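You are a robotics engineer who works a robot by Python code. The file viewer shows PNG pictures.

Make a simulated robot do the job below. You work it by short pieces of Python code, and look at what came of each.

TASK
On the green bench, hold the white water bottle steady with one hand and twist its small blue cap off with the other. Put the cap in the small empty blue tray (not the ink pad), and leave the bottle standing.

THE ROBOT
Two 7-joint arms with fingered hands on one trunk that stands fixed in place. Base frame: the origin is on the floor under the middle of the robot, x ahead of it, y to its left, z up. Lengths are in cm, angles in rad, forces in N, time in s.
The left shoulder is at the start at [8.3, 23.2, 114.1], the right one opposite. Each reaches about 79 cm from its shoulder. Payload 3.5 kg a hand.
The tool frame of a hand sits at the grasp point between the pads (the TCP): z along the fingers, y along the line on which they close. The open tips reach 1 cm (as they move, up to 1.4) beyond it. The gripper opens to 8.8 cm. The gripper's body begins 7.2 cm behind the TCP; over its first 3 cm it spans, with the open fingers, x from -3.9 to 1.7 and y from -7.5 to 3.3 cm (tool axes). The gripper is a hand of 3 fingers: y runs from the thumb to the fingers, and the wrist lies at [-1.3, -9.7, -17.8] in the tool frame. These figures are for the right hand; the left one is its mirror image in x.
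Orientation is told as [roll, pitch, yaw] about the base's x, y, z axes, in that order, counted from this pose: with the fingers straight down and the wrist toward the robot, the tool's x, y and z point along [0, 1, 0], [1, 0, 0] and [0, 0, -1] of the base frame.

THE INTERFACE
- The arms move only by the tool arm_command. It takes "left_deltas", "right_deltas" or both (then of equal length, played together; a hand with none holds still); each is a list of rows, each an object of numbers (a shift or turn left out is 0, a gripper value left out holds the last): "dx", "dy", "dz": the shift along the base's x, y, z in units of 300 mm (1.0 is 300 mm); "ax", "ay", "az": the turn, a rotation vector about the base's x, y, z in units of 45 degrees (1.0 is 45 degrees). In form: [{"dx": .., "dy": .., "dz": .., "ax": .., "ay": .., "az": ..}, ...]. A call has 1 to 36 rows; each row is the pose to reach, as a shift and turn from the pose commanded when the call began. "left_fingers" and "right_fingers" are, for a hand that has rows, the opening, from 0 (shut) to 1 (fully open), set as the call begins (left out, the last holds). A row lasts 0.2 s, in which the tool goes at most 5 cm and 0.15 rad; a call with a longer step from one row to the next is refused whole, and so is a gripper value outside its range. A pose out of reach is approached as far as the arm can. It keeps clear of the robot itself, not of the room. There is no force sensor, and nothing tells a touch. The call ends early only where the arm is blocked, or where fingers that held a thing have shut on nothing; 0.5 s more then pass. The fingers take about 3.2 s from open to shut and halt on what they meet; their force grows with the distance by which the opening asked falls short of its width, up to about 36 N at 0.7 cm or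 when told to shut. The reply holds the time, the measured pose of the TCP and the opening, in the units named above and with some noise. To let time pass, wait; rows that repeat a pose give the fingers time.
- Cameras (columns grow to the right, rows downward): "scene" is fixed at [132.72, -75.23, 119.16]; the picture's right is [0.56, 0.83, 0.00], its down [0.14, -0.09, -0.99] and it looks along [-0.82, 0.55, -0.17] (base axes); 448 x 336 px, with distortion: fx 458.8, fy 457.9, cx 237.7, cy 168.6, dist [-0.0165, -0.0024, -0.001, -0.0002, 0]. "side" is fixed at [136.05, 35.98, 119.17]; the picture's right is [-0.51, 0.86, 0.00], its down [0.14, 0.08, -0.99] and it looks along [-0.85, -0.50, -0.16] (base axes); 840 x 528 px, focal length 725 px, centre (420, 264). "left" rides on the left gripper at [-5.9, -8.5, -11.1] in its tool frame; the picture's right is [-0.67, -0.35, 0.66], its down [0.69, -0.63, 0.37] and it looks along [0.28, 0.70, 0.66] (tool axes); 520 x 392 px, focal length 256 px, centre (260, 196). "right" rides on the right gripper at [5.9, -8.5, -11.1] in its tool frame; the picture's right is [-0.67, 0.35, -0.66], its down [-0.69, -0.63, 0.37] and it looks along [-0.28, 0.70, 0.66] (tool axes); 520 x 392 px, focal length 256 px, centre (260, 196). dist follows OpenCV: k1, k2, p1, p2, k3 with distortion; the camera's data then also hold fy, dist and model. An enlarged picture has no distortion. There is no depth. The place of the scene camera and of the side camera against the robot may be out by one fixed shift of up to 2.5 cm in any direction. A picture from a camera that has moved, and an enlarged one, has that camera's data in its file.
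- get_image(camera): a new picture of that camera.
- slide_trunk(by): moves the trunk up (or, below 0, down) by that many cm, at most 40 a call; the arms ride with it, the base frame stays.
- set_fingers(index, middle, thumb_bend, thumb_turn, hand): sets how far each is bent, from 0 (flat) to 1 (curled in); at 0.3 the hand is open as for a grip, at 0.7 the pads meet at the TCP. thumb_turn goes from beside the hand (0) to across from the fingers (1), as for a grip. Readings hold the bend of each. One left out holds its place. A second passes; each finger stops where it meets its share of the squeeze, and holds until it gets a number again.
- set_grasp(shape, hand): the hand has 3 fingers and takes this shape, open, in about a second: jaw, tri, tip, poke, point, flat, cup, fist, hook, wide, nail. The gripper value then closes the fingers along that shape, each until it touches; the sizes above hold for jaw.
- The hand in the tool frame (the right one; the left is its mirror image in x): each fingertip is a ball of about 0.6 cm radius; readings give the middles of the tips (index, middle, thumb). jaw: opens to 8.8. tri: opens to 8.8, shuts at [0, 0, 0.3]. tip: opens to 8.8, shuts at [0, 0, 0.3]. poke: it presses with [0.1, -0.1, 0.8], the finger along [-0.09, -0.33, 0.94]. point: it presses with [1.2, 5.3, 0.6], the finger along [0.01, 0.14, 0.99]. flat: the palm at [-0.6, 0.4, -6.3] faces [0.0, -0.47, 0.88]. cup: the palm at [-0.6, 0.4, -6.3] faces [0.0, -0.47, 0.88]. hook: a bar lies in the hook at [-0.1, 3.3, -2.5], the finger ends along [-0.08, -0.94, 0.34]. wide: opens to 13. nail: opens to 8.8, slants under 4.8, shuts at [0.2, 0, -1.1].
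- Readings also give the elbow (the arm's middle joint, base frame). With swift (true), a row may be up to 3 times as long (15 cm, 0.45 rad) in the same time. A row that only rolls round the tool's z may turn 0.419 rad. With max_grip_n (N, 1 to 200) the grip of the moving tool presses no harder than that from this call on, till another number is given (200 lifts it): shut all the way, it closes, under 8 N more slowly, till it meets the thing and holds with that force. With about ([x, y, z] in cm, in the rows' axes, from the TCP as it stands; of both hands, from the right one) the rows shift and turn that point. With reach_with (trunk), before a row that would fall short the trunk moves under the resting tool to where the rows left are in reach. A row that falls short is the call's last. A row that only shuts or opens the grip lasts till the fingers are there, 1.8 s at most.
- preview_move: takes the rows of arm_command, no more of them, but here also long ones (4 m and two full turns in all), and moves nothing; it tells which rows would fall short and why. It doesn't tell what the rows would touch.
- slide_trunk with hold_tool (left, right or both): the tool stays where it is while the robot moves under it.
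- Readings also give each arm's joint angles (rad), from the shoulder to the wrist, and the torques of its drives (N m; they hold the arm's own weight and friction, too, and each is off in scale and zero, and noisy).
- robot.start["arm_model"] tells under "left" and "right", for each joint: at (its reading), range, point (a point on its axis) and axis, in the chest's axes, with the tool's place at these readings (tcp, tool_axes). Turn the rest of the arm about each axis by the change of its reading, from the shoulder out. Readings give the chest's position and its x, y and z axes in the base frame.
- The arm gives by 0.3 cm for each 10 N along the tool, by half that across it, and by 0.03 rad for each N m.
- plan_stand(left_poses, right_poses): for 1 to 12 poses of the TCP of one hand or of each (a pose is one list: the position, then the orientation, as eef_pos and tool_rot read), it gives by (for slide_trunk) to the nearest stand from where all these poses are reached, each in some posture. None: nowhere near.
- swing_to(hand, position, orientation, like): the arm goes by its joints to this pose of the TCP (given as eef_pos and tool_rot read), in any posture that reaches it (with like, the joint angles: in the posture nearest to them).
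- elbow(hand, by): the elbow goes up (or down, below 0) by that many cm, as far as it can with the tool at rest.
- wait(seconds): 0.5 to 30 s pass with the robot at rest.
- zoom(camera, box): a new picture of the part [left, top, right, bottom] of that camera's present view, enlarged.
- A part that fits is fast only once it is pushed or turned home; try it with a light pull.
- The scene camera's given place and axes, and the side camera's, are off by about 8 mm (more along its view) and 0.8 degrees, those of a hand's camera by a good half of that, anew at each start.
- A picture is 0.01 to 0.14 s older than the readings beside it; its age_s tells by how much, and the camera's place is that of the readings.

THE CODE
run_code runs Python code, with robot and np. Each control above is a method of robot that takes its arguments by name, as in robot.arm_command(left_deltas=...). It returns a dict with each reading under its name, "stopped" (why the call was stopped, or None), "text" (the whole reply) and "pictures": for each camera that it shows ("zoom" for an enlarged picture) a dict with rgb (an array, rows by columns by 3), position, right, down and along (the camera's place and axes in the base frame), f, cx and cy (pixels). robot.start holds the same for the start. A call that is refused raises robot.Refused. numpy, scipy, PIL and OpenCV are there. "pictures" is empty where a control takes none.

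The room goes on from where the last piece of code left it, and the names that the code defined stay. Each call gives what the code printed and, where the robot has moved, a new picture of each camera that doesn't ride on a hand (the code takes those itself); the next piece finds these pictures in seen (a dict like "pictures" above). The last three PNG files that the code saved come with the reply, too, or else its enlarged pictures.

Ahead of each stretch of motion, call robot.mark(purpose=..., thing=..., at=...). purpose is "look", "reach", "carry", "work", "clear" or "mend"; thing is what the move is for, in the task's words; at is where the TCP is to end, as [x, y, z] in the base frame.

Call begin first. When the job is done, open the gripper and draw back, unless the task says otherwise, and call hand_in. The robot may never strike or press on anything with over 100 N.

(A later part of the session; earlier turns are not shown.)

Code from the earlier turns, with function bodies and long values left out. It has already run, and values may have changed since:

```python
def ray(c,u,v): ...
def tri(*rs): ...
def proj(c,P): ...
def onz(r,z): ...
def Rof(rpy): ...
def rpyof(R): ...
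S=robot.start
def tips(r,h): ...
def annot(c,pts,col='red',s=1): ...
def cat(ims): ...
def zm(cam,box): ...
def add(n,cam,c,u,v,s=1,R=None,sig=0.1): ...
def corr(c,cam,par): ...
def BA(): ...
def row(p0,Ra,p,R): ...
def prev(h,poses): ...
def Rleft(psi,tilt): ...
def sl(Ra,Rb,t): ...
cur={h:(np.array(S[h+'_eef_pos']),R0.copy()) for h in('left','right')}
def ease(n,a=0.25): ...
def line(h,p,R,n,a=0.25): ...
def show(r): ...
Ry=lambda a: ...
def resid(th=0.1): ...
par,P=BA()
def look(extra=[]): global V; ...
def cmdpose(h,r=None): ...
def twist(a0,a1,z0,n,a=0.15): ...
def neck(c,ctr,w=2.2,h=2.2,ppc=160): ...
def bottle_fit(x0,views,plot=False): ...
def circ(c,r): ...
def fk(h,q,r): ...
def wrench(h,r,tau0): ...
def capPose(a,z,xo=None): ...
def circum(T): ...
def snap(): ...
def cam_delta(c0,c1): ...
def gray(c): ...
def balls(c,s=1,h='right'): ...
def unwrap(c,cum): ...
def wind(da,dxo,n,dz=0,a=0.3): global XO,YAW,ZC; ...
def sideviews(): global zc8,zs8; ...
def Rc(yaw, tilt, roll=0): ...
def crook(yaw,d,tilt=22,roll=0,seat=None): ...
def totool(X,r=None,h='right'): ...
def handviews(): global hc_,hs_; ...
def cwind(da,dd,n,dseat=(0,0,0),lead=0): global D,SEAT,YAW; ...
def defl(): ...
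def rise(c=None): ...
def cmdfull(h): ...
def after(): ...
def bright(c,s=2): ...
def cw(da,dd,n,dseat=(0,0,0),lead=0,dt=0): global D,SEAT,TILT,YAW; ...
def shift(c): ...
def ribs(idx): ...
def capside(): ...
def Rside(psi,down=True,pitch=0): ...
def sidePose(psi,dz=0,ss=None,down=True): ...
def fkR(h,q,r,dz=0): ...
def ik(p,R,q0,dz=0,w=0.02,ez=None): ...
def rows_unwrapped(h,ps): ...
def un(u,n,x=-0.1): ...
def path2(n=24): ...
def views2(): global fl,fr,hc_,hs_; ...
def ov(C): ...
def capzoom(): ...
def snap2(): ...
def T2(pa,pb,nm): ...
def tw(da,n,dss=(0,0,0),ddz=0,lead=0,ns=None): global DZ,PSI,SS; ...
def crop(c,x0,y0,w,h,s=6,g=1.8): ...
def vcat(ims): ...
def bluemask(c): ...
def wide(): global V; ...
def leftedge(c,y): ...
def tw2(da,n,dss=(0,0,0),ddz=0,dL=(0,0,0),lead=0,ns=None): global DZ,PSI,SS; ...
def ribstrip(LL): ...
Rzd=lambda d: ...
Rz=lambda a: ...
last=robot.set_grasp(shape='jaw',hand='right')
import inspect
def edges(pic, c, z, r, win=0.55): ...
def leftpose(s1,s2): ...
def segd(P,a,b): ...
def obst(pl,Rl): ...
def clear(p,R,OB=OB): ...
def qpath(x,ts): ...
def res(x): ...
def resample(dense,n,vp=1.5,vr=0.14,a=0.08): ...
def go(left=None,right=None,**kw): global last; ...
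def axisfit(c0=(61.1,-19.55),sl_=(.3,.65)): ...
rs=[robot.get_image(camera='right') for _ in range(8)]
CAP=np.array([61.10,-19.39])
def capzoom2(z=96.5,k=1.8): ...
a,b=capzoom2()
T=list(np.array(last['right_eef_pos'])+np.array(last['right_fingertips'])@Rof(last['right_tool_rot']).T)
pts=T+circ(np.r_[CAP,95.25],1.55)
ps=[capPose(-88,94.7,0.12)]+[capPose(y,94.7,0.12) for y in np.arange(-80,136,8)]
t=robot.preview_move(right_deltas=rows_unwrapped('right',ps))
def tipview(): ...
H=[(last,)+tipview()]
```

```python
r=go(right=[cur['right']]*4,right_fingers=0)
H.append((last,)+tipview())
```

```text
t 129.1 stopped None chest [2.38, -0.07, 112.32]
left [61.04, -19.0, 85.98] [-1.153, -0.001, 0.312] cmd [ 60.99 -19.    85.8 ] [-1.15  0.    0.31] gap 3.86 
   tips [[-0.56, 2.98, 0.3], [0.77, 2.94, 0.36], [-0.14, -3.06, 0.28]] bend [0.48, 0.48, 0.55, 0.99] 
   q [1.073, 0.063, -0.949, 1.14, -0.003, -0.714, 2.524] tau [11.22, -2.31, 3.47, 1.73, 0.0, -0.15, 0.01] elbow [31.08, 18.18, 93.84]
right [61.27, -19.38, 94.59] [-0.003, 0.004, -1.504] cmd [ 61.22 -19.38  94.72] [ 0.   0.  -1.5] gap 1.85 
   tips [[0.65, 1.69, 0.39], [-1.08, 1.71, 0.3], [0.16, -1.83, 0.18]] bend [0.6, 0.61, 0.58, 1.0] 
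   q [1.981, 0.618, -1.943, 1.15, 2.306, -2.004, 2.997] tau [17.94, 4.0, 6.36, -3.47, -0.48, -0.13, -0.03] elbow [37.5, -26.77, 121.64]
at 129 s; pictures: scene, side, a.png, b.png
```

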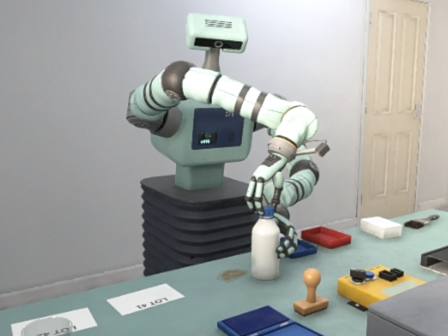

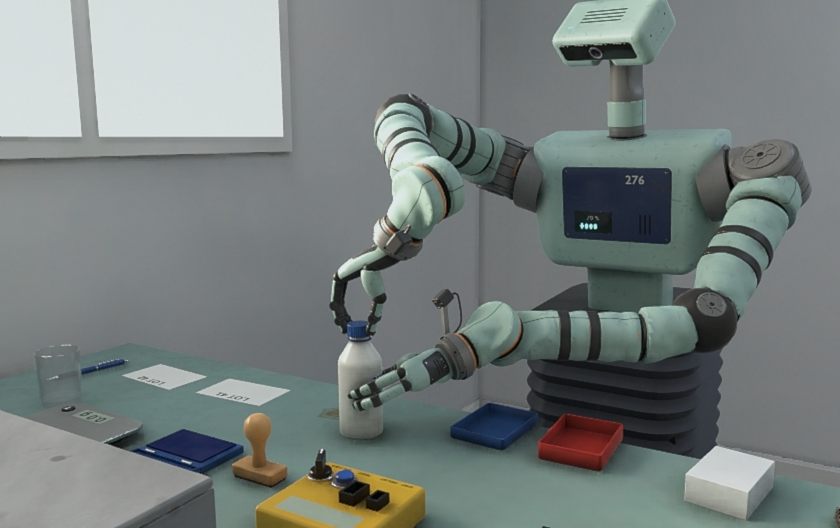

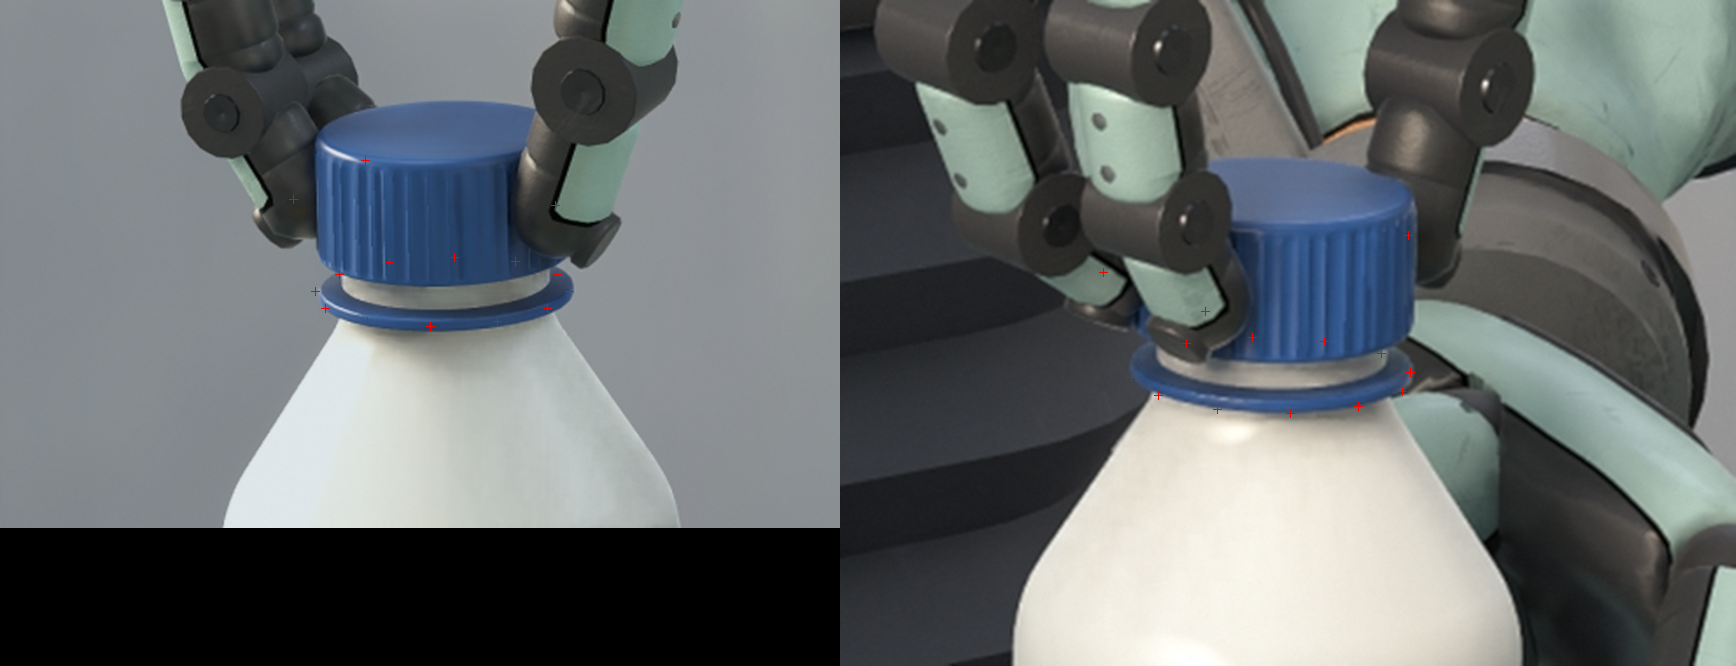

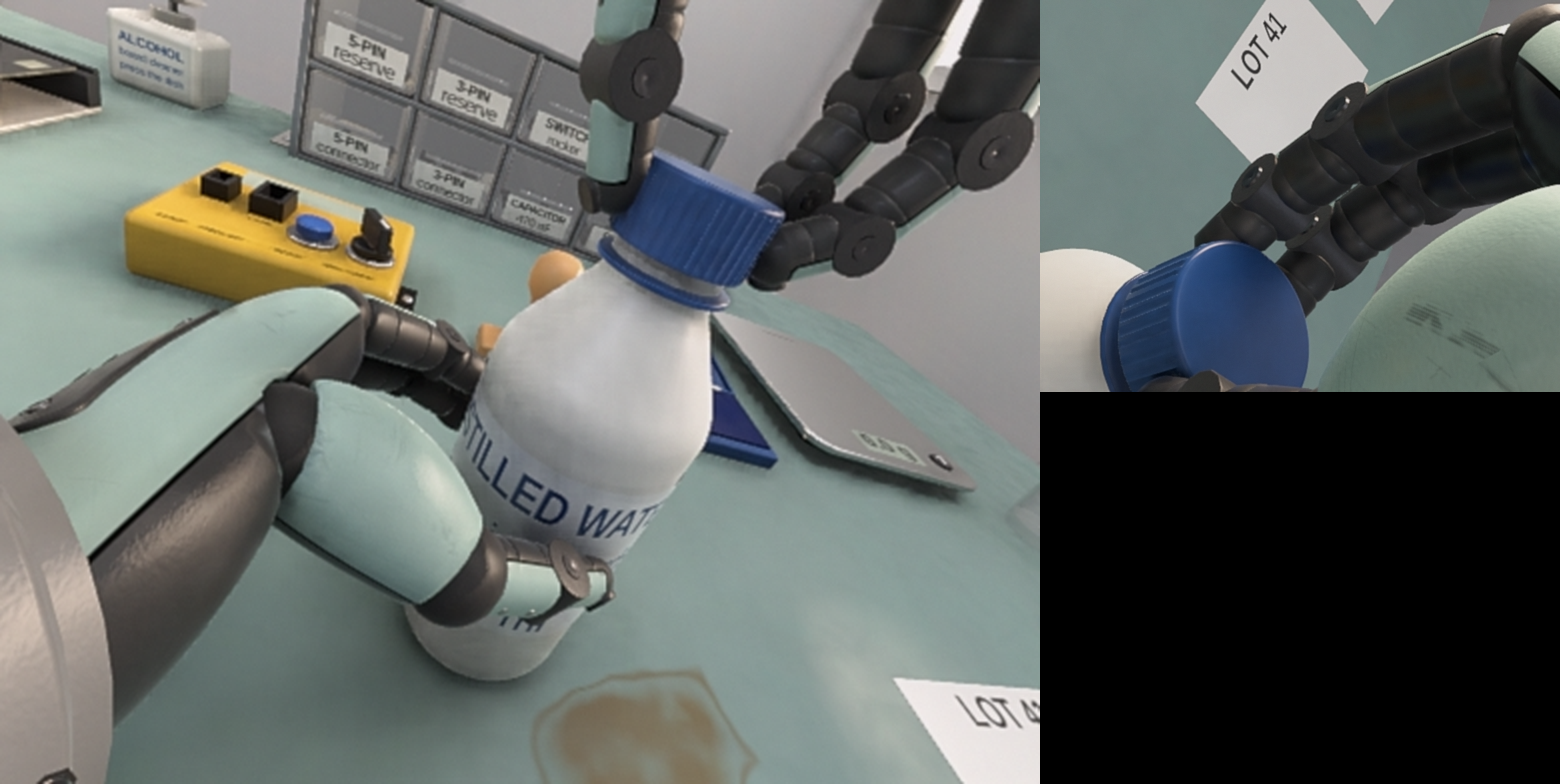

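```python
def twist(y0,y1,z0,z1,n,a=0.2,xo=0.12):
    return [capPose(y0+(y1-y0)*t,z0+(z1-z0)*t,xo) for t in ease(n,a)]
robot.mark(purpose='work',thing='small blue cap',at=[61.1,-19.3,94.95])
r=go(right=twist(-86,-14,94.72,94.82,11,0.18))
H.append((last,)+tipview());print(defl())
```

```text
t 131.5 stopped None chest [2.36, -0.11, 112.33]
left [61.06, -19.04, 85.99] [-1.153, -0.001, 0.314] cmd [ 60.99 -19.    85.8 ] [-1.15  0.    0.31] gap 3.86 
   tips [[-0.56, 2.98, 0.3], [0.77, 2.94, 0.36], [-0.14, -3.06, 0.28]] bend [0.48, 0.48, 0.55, 0.99] 
   q [1.073, 0.061, -0.948, 1.138, -0.003, -0.714, 2.524] tau [11.1, -2.38, 2.93, 1.45, 0.11, -0.05, -0.11] elbow [31.08, 18.18, 93.84]
right [61.15, -19.39, 94.79] [0.002, -0.002, -0.241] cmd [ 61.13 -19.27  94.82] [ 0.    0.   -0.24] gap 1.82 
   tips [[0.65, 1.69, 0.39], [-1.08, 1.71, 0.3], [0.05, -1.82, 0.19]] bend [0.6, 0.61, 0.58, 1.0] 
   q [1.785, 1.054, -1.623, 1.705, 1.477, -1.351, 1.84] tau [14.84, 5.12, 10.05, -2.1, -0.88, -0.1, -0.13] elbow [33.09, -39.68, 119.81]
(array([ 0.05, -0.08,  0.11]), array([ 0.02, -0.12, -0.03]))
at 131 s; pictures: scene, side, a.png, b.png
```

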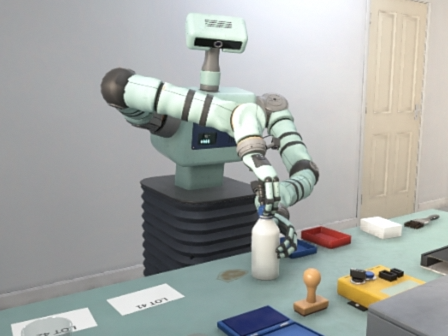

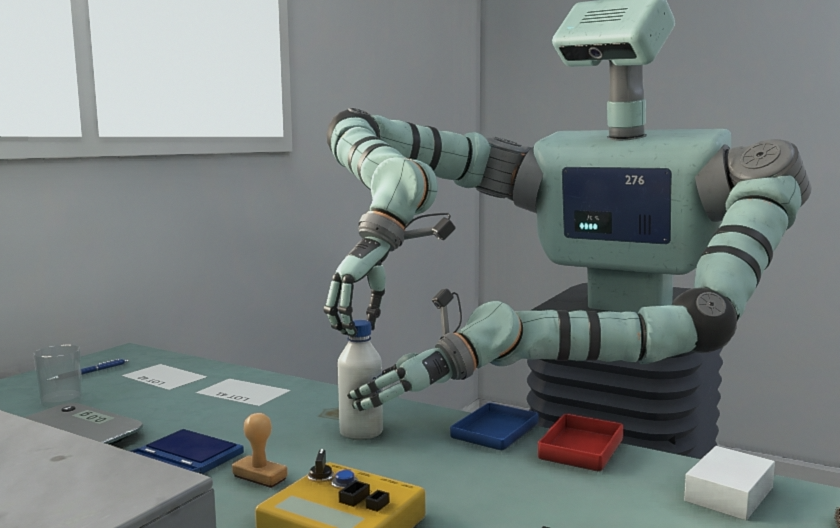

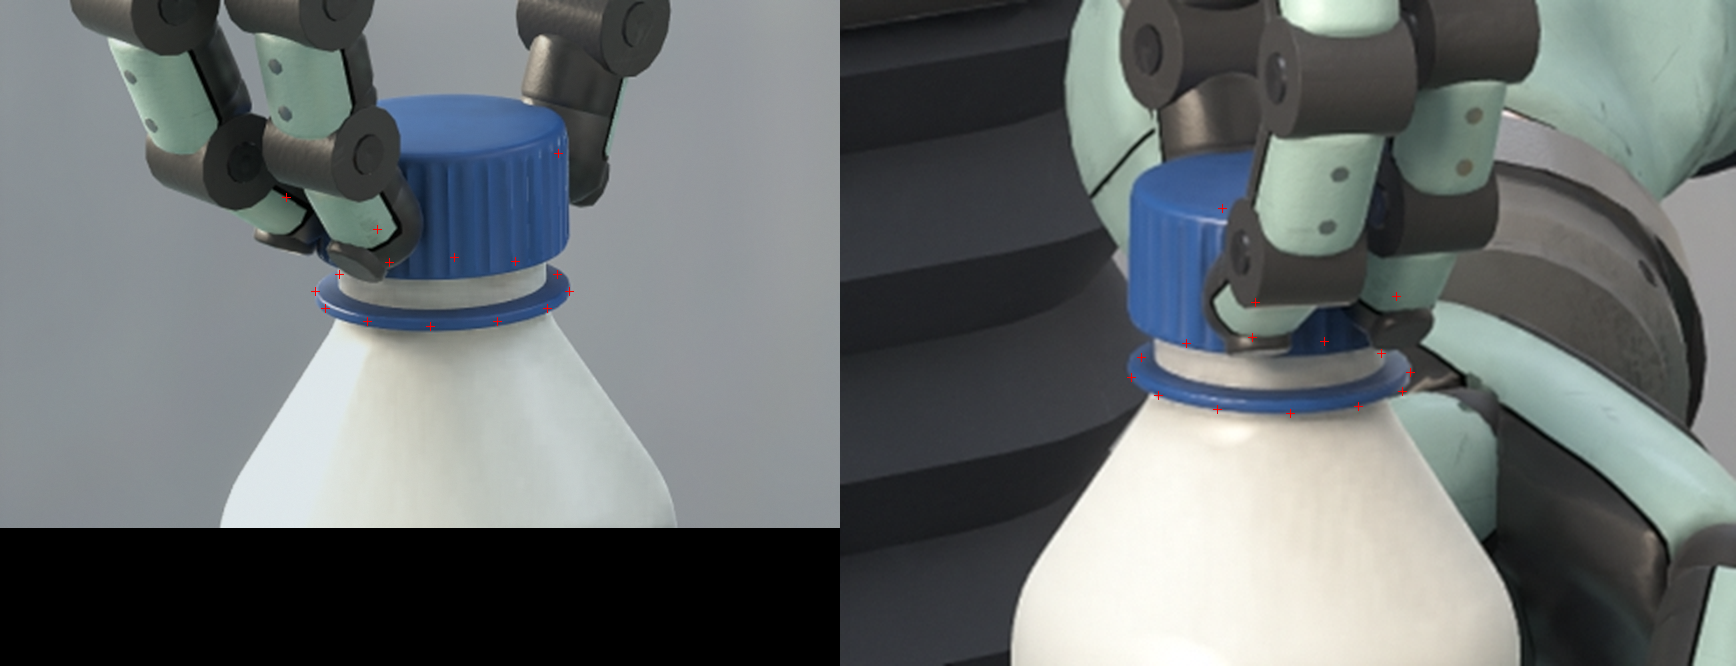

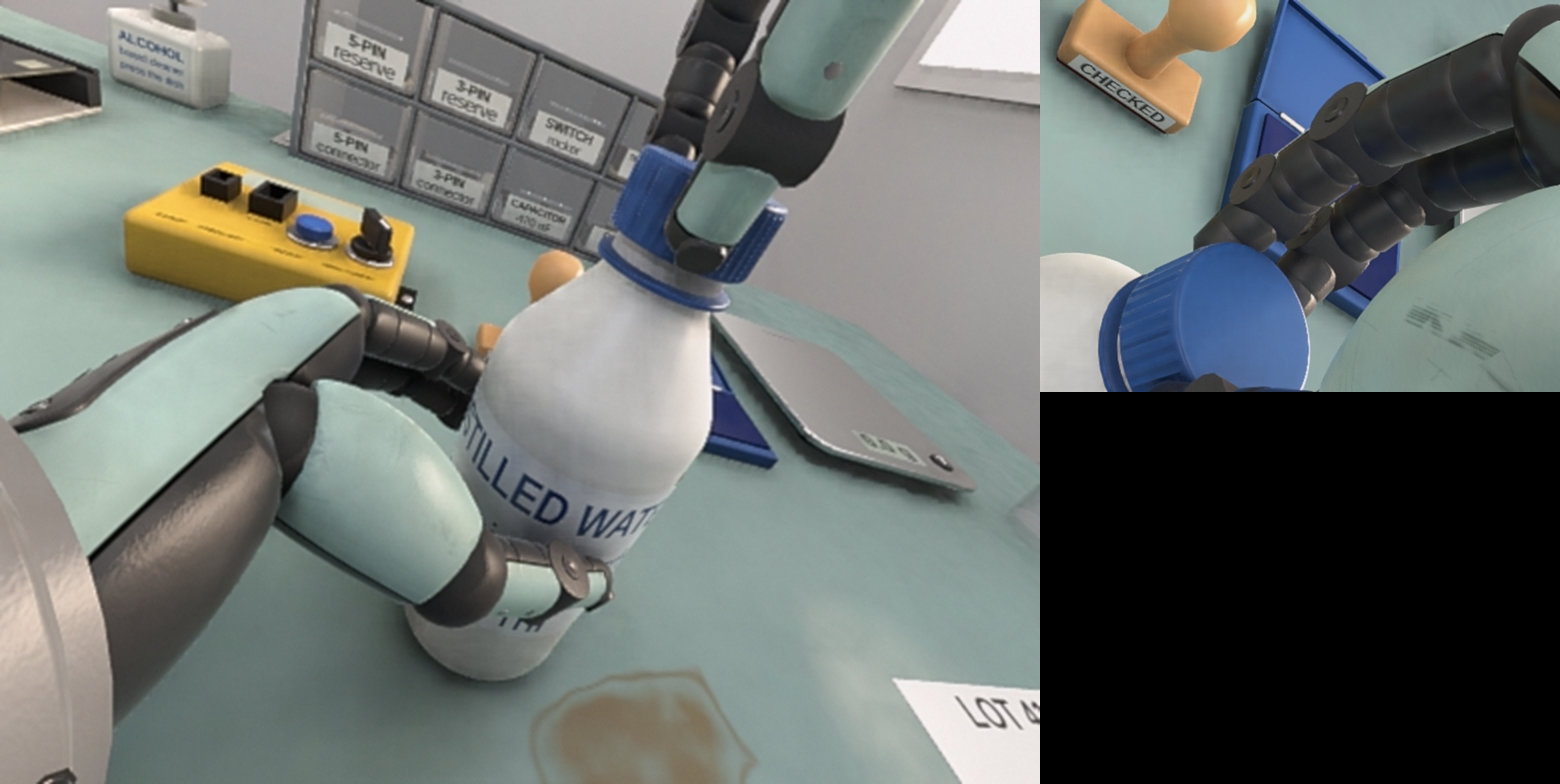

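```python
ps=twist(-14,120,94.82,95.03,19,0.13)
t=robot.preview_move(right_deltas=rows_unwrapped('right',ps));print(t['text'])
if t['text'].startswith('every'):
    r=go(right=ps)
    H.append((last,)+tipview());print(defl())
```

```text
every row is in reach
right fingertips at the last pose, as now bent (base frame): [[59.6, -18.3, 94.8], [61.0, -17.5, 94.8], [61.9, -21.0, 94.9]]
t 135.6 stopped None chest [2.4, -0.09, 112.34]
left [61.07, -19.07, 86.0] [-1.154, -0.001, 0.311] cmd [ 60.99 -19.    85.8 ] [-1.15  0.    0.31] gap 3.86 
   tips [[-0.56, 2.98, 0.3], [0.77, 2.94, 0.36], [-0.14, -3.06, 0.28]] bend [0.48, 0.48, 0.55, 0.99] 
   q [1.073, 0.061, -0.948, 1.138, -0.003, -0.712, 2.522] tau [10.67, -1.55, 2.33, 1.77, 0.13, -0.1, -0.19] elbow [31.08, 18.18, 93.84]
right [61.15, -19.47, 94.98] [-0.002, 0.001, 2.103] cmd [ 61.   -19.45  95.03] [0.   0.   2.09] gap 1.77 
   tips [[0.45, 1.76, 0.29], [-1.03, 1.59, 0.37], [0.4, -1.92, 0.19]] bend [0.6, 0.61, 0.58, 0.99] 
   q [1.557, 0.572, -0.813, 0.456, 2.67, -2.379, -0.932] tau [19.25, 6.74, 4.52, 1.31, -0.01, 0.24, -0.08] elbow [37.81, -28.71, 111.54]
(array([ 0.  , -0.07,  0.29]), array([ 0.15, -0.02, -0.05]))
at 136 s; pictures: scene, side, a.png, b.png
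```

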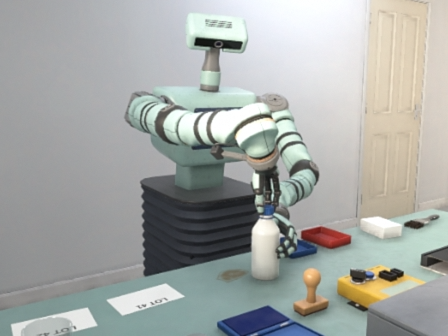

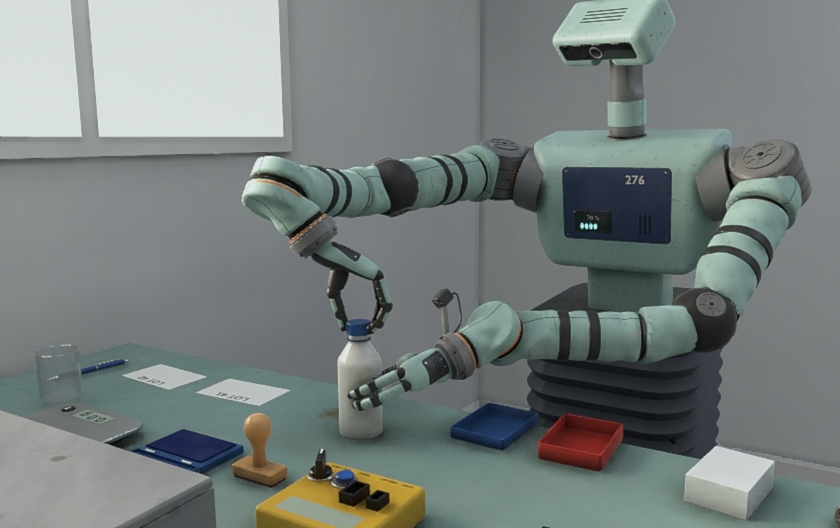

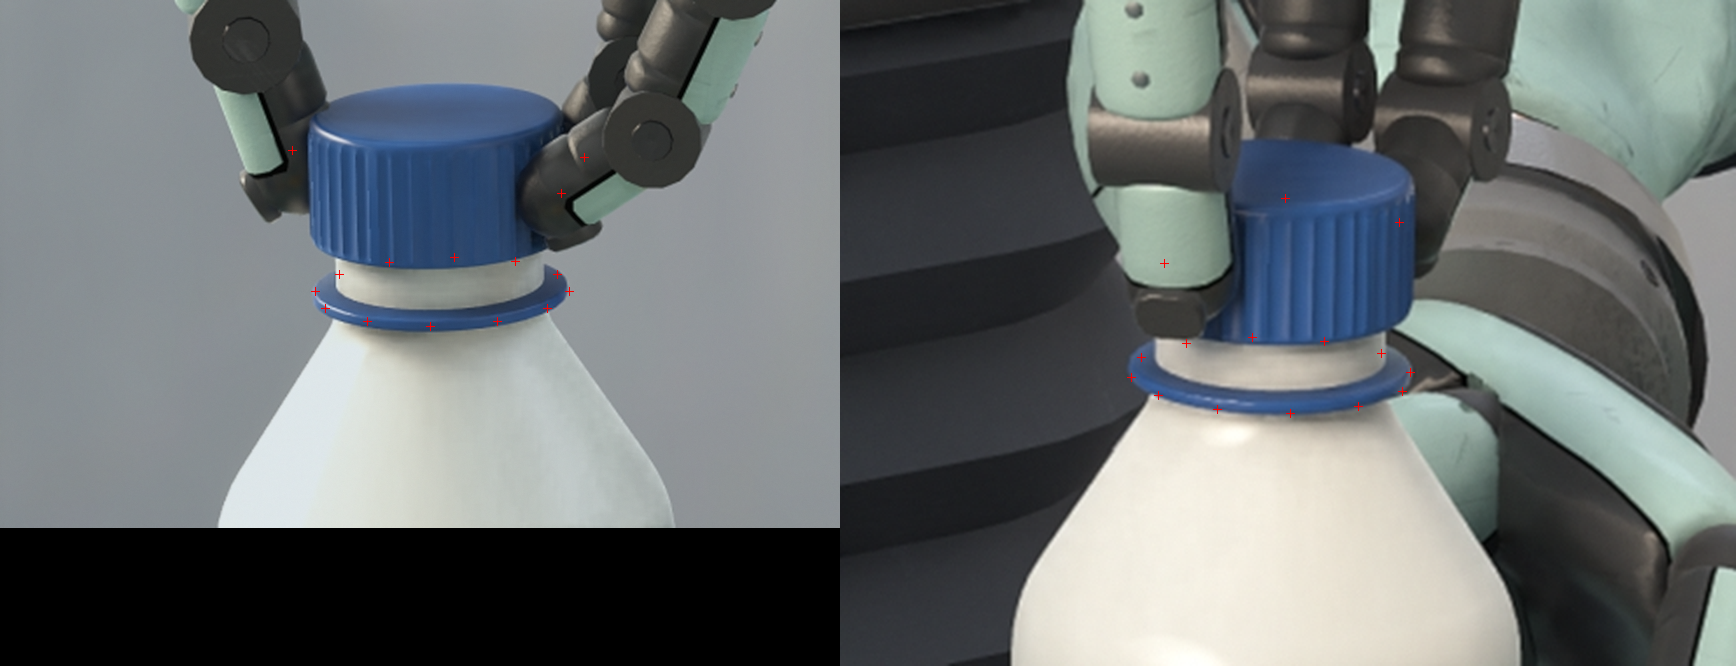

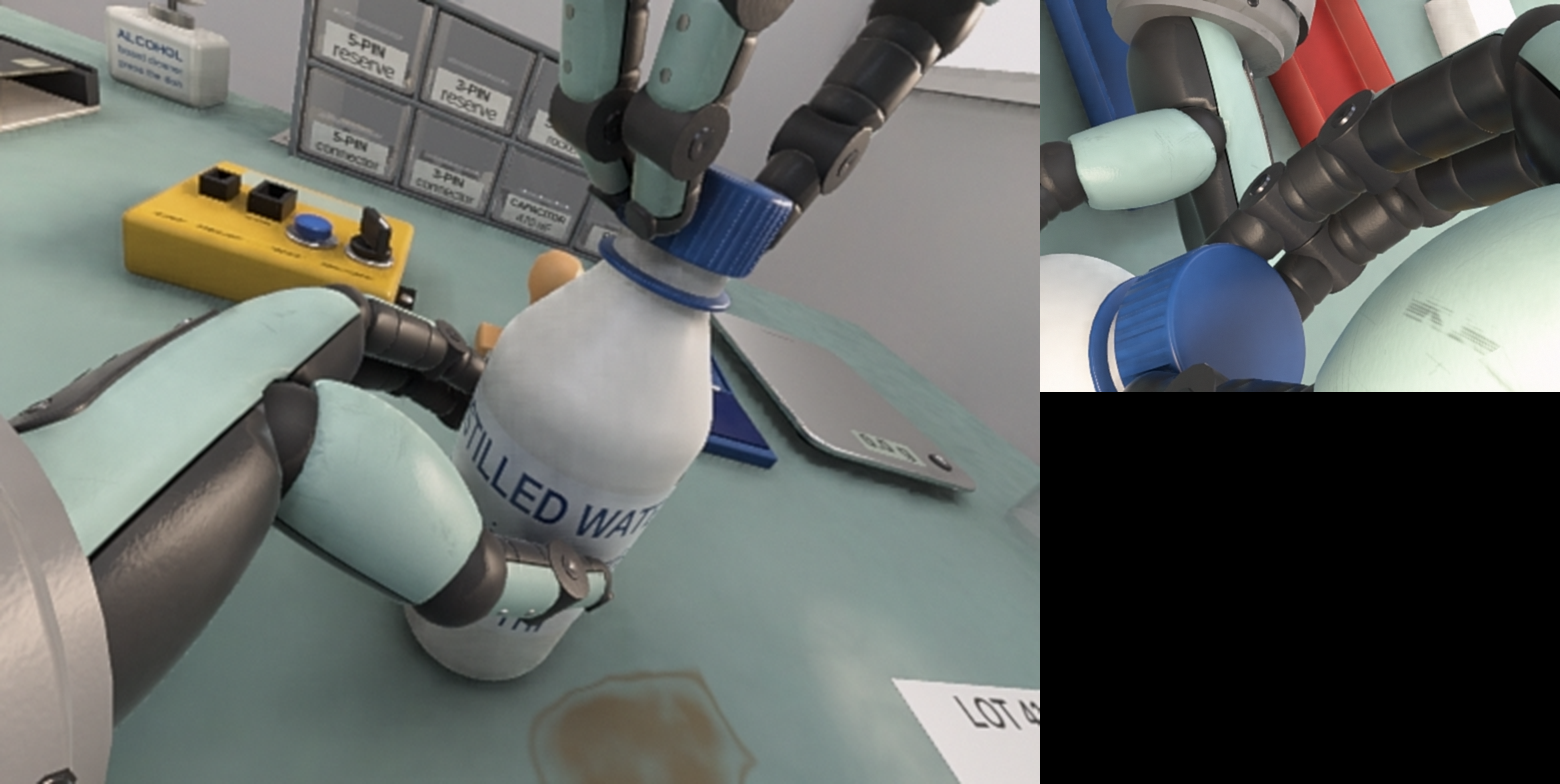

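```python
ps=[cur['right']]*3+twist(120,-84,95.03,95.0,28,0.1)
t=robot.preview_move(right_deltas=rows_unwrapped('right',ps));print(t['text'])
if t['text'].startswith('every'):
    robot.mark(purpose='reach',thing='small blue cap',at=[61.2,-19.4,95.0])
    r=go(right=ps,right_fingers=0.56)
    H.append((last,)+tipview());print(defl())
```

```text
every row is in reach
right fingertips at the last pose, as now bent (base frame): [[61.8, -21.0, 94.7], [60.3, -21.1, 94.7], [61.4, -17.5, 94.8]]
t 143.3 stopped None chest [2.4, -0.01, 112.36]
left [61.05, -19.05, 86.01] [-1.155, -0.002, 0.312] cmd [ 60.99 -19.    85.8 ] [-1.15  0.    0.31] gap 3.85 
   tips [[-0.56, 2.98, 0.3], [0.96, 3.05, 0.31], [-0.14, -3.06, 0.28]] bend [0.48, 0.48, 0.55, 0.99] 
   q [1.075, 0.063, -0.948, 1.143, -0.002, -0.716, 2.52] tau [10.33, -1.59, 3.21, 1.31, 0.05, -0.28, -0.06] elbow [31.45, 18.22, 93.95]
right [61.24, -19.51, 95.19] [0.0, 0.006, -1.465] cmd [ 61.22 -19.38  95.  ] [ 0.    0.   -1.47] gap 4.82 
   tips [[0.49, 3.17, 0.26], [-0.9, 3.09, 0.26], [0.06, -3.15, 0.2]] bend [0.48, 0.48, 0.5, 1.0] 
   q [1.939, 0.658, -1.834, 1.183, 2.244, -2.07, 3.012] tau [17.04, 5.78, 6.52, -2.76, -0.48, -0.33, -0.11] elbow [37.47, -28.12, 120.87]
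(array([0.2 , 0.02, 0.04]), array([ 0.02, -0.13,  0.19]))
at 143 s; pictures: scene, side, a.png, b.png
```

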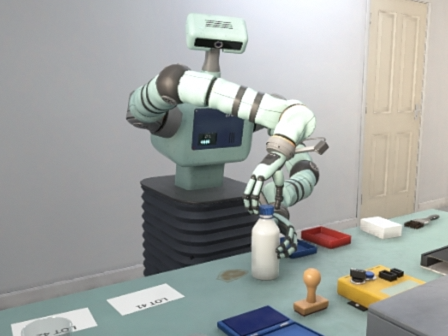

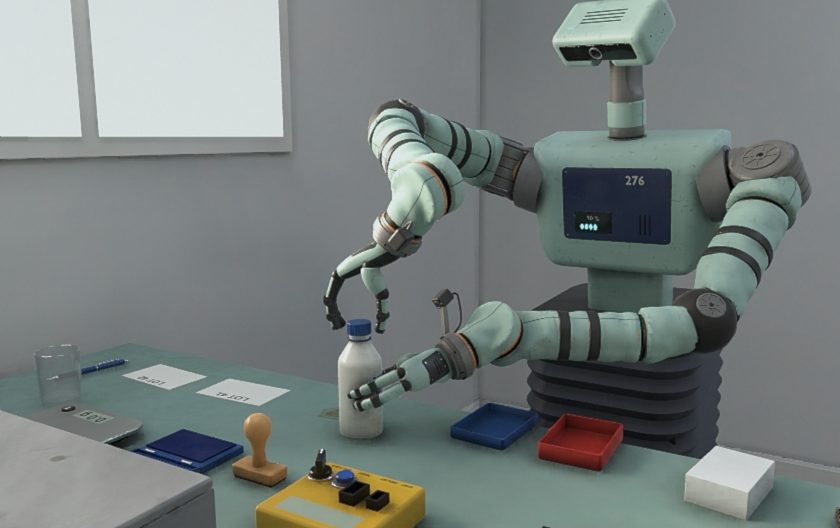

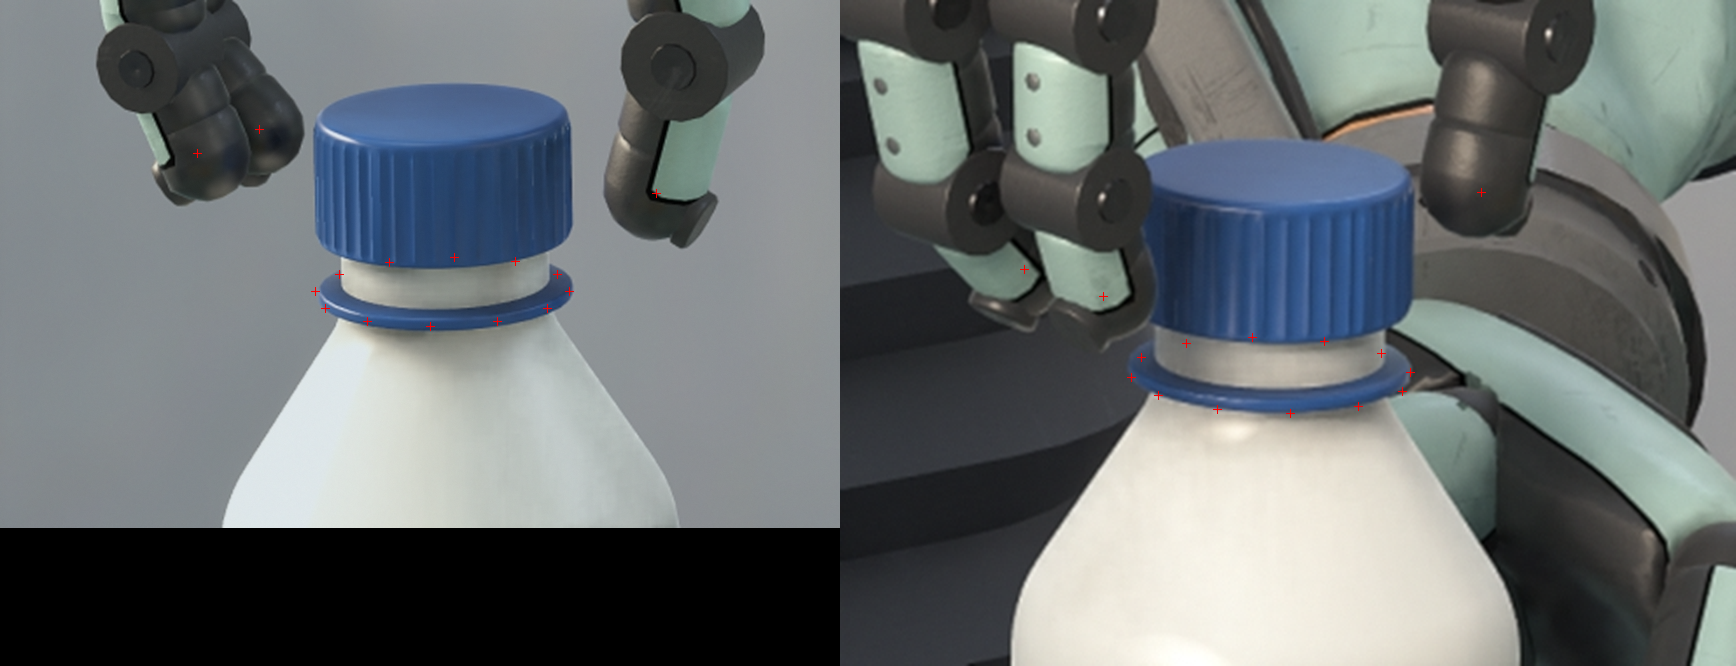

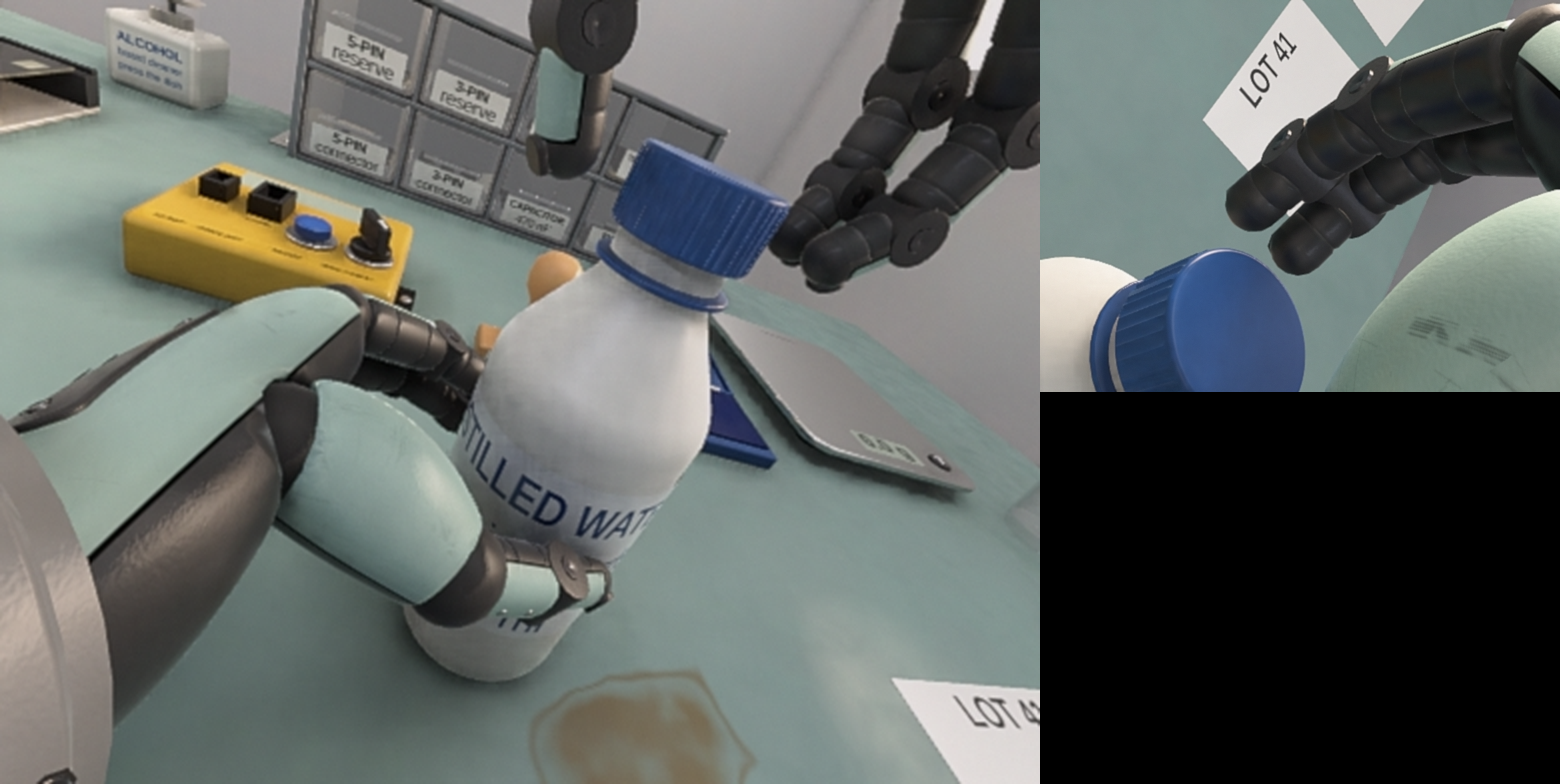

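```python
r=go(right=[capPose(-84,94.88,0.12)]*5,right_fingers=0)
tp=np.array(last['right_fingertips'])
if not r['stopped'] and 3.2<tp[0,1]-tp[2,1]<3.9 and abs(tp[2,0])<0.6:
    robot.mark(purpose='work',thing='small blue cap',at=[61.0,-19.3,95.2])
    r=go(right=twist(-84,36,94.88,95.2,17,0.13))
H.append((last,)+tipview());print(defl())
```

```text
t 144.7 stopped None chest [2.39, -0.02, 112.38]
left [61.04, -19.05, 86.01] [-1.155, -0.002, 0.312] cmd [ 60.99 -19.    85.8 ] [-1.15  0.    0.31] gap 3.85 
   tips [[-0.56, 2.98, 0.3], [0.96, 3.05, 0.31], [-0.14, -3.06, 0.28]] bend [0.48, 0.48, 0.55, 0.99] 
   q [1.073, 0.063, -0.948, 1.143, -0.003, -0.714, 2.522] tau [10.35, -1.5, 3.66, 1.47, 0.06, -0.33, -0.06] elbow [31.45, 18.22, 93.95]
right [61.16, -19.33, 94.84] [0.001, 0.006, -1.463] cmd [ 61.22 -19.38  94.88] [ 0.    0.   -1.47] gap 2.71 
   tips [[0.49, 1.82, 0.23], [-0.95, 1.84, 0.36], [0.06, -1.89, 0.22]] bend [0.6, 0.59, 0.57, 1.0] 
   q [1.936, 0.656, -1.833, 1.185, 2.241, -2.068, 3.014] tau [16.29, 4.75, 6.74, -3.25, -0.4, -0.28, -0.14] elbow [37.19, -28.29, 120.91]
t 148.4 stopped None chest [2.37, 0.0, 112.29]
left [60.88, -19.02, 86.11] [-1.153, 0.0, 0.312] cmd [ 60.99 -19.    85.8 ] [-1.15  0.    0.31] gap 3.85 
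   tips [[-0.5, 2.96, 0.27], [1.02, 2.96, 0.33], [0.01, -3.23, 0.31]] bend [0.48, 0.49, 0.55, 1.0] 
   q [1.075, 0.065, -0.946, 1.143, 0.003, -0.716, 2.52] tau [10.79, -1.81, 2.72, 1.32, 0.03, -0.21, -0.25] elbow [31.45, 18.22, 93.95]
right [60.97, -19.44, 95.3] [0.002, 0.0, 0.632] cmd [ 61.03 -19.29  95.2 ] [0.   0.   0.63] gap 1.96 
   tips [[0.64, 1.69, 0.28], [-0.93, 1.71, 0.3], [0.08, -1.85, 0.2]] bend [0.61, 0.6, 0.6, 1.0] 
   q [1.52, 1.152, -1.285, 1.583, 1.81, -0.995, 0.433] tau [14.09, 5.92, 9.92, -1.54, -0.12, 0.37, -0.05] elbow [31.02, -43.36, 115.1]
(array([0.05, 0.04, 0.12]), array([-0.06, -0.15,  0.1 ]))
at 148 s; pictures: scene, side, a.png, b.png
```

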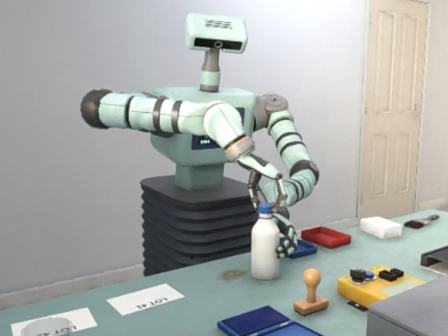

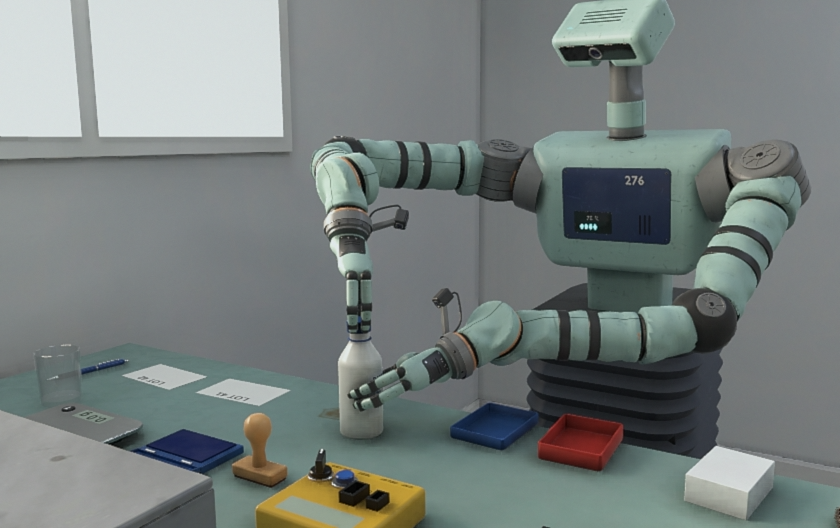

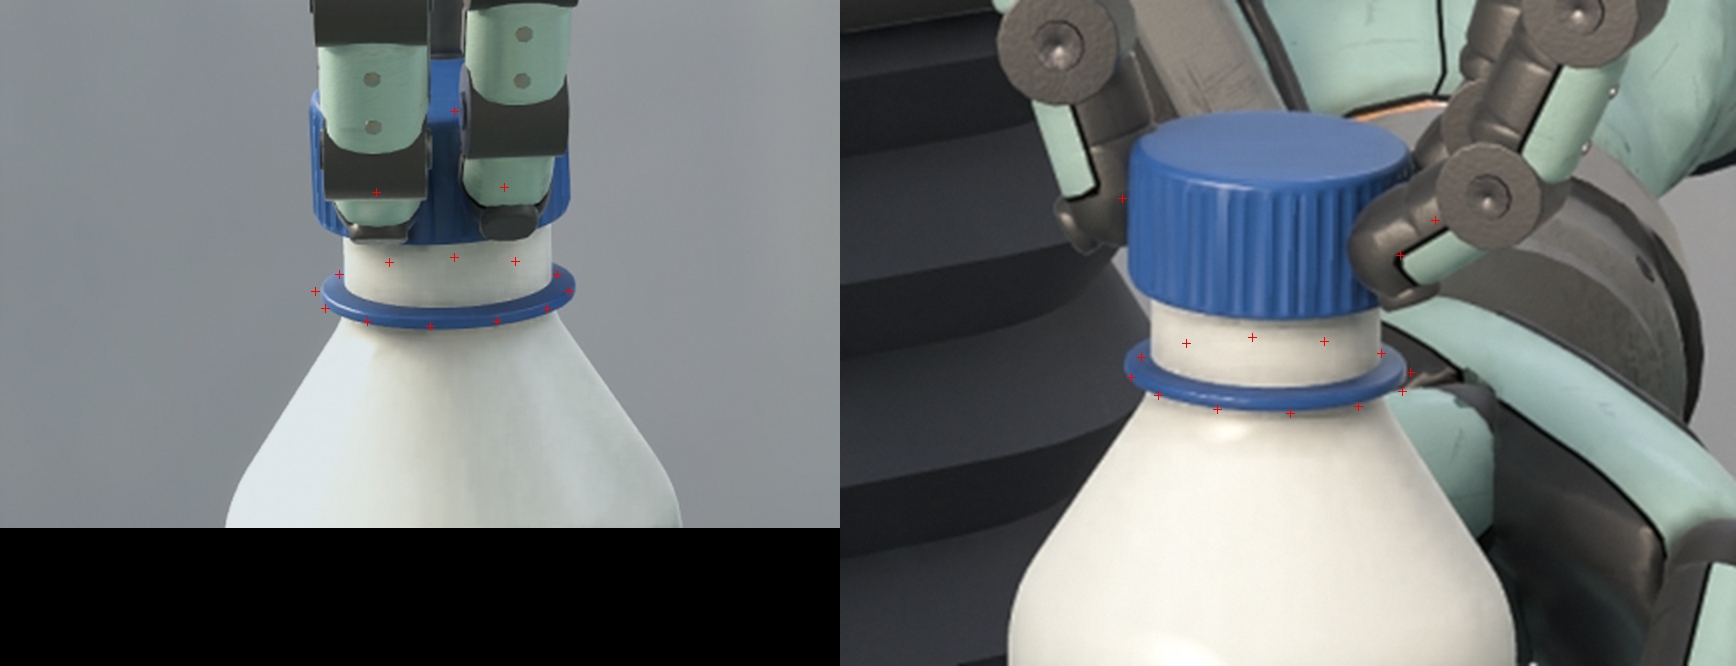

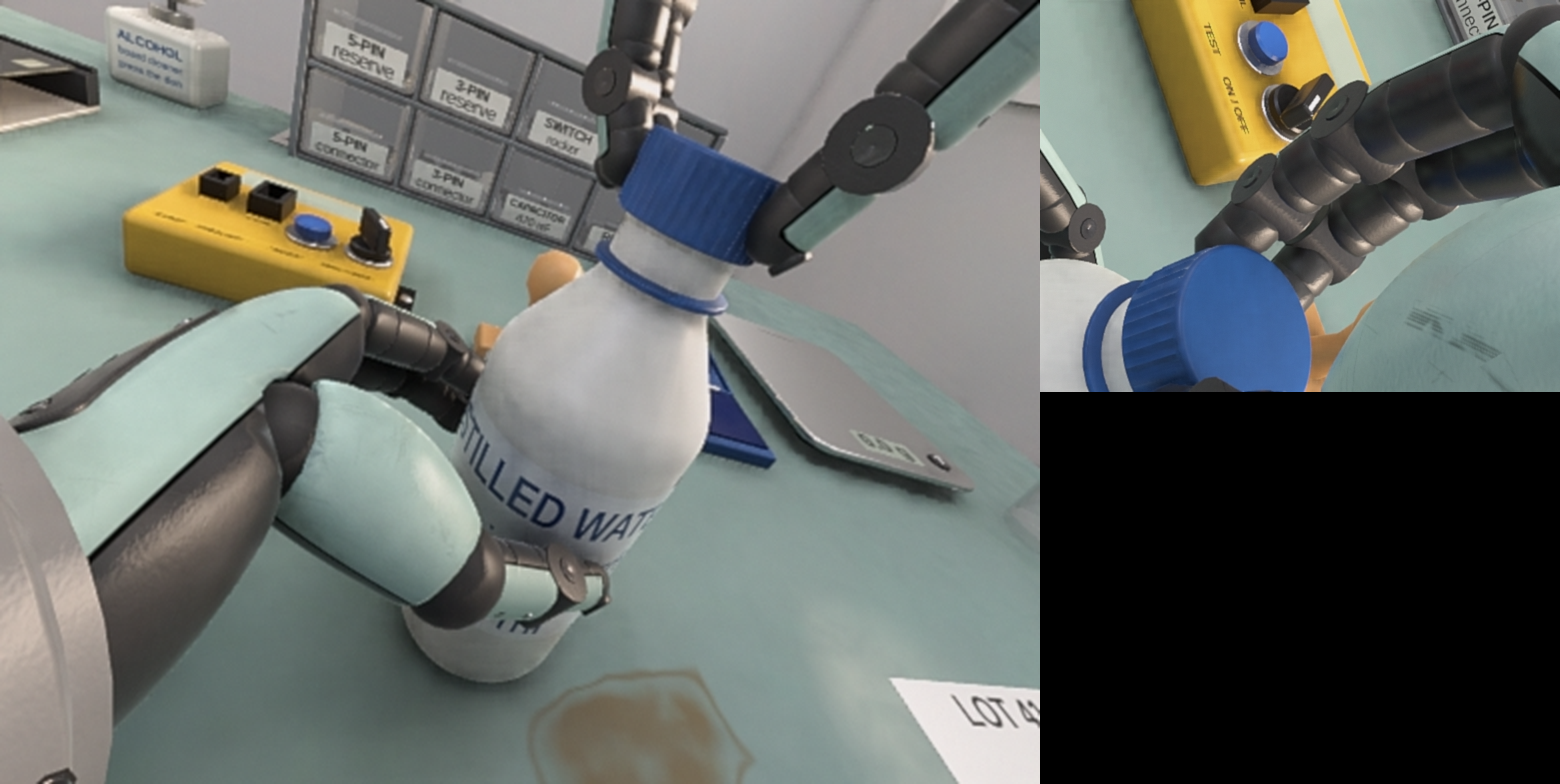

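```python
robot.mark(purpose='carry',thing='small blue cap',at=[51.6,-3.9,81.5])
p=cur['right'][0]
ps=[(p+[-0.07*min(1,d/0.5),0,d],Ry(36+6*min(1,d/1.2))) for d in (0.25,0.7,1.3,2.0,2.6,2.9)]
r=go(right=ps)
a,b=capzoom2(96,1.8);cat([annot(a,[]),annot(b,[],s=2)]).save('a.png')
fl=corr(robot.get_image(camera='left')['pictures']['left'],'left',par);fr=corr(robot.get_image(camera='right')['pictures']['right'],'right',par)
cat([annot(fl,[],s=2),annot(fr,[],s=2)]).save('b.png');wide();bb,ss_=axisfit((61.0,-19.36),(0,0))
```

```text
t 150.7 stopped None chest [2.37, 0.0, 112.29]
left [60.88, -19.02, 86.11] [-1.153, 0.0, 0.312] cmd [ 60.99 -19.    85.8 ] [-1.15  0.    0.31] gap 3.85 
   tips [[-0.5, 2.96, 0.27], [1.02, 2.96, 0.33], [0.01, -3.23, 0.31]] bend [0.48, 0.49, 0.55, 1.0] 
   q [1.073, 0.065, -0.946, 1.143, 0.003, -0.716, 2.52] tau [10.23, -1.67, 2.75, 1.19, 0.06, -0.23, -0.19] elbow [31.45, 18.22, 93.95]
right [60.79, -19.32, 98.07] [0.003, -0.002, 0.732] cmd [ 60.96 -19.29  98.1 ] [0.   0.   0.73] gap 2.12 
   tips [[0.57, 1.69, 0.29], [-0.83, 1.8, 0.38], [-0.16, -1.8, 0.2]] bend [0.6, 0.59, 0.6, 1.0] 
   q [1.543, 1.159, -1.232, 1.546, 1.96, -1.072, 0.279] tau [14.67, 5.25, 9.43, -1.2, -0.05, 0.27, -0.11] elbow [30.85, -43.8, 116.09]
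side [1.  1.4 1.8 9.3] [0.13 0.13 0.13 0.1 ]
scene [1.  1.4 1.8 8.8] [-0.06 -0.06 -0.06 -0.06]
base [ 60.93 -19.34] slope [ 0.35 -0.27] cap [ 60.98 -19.38]
at 151 s; pictures: scene, side, a.png, c.png
```

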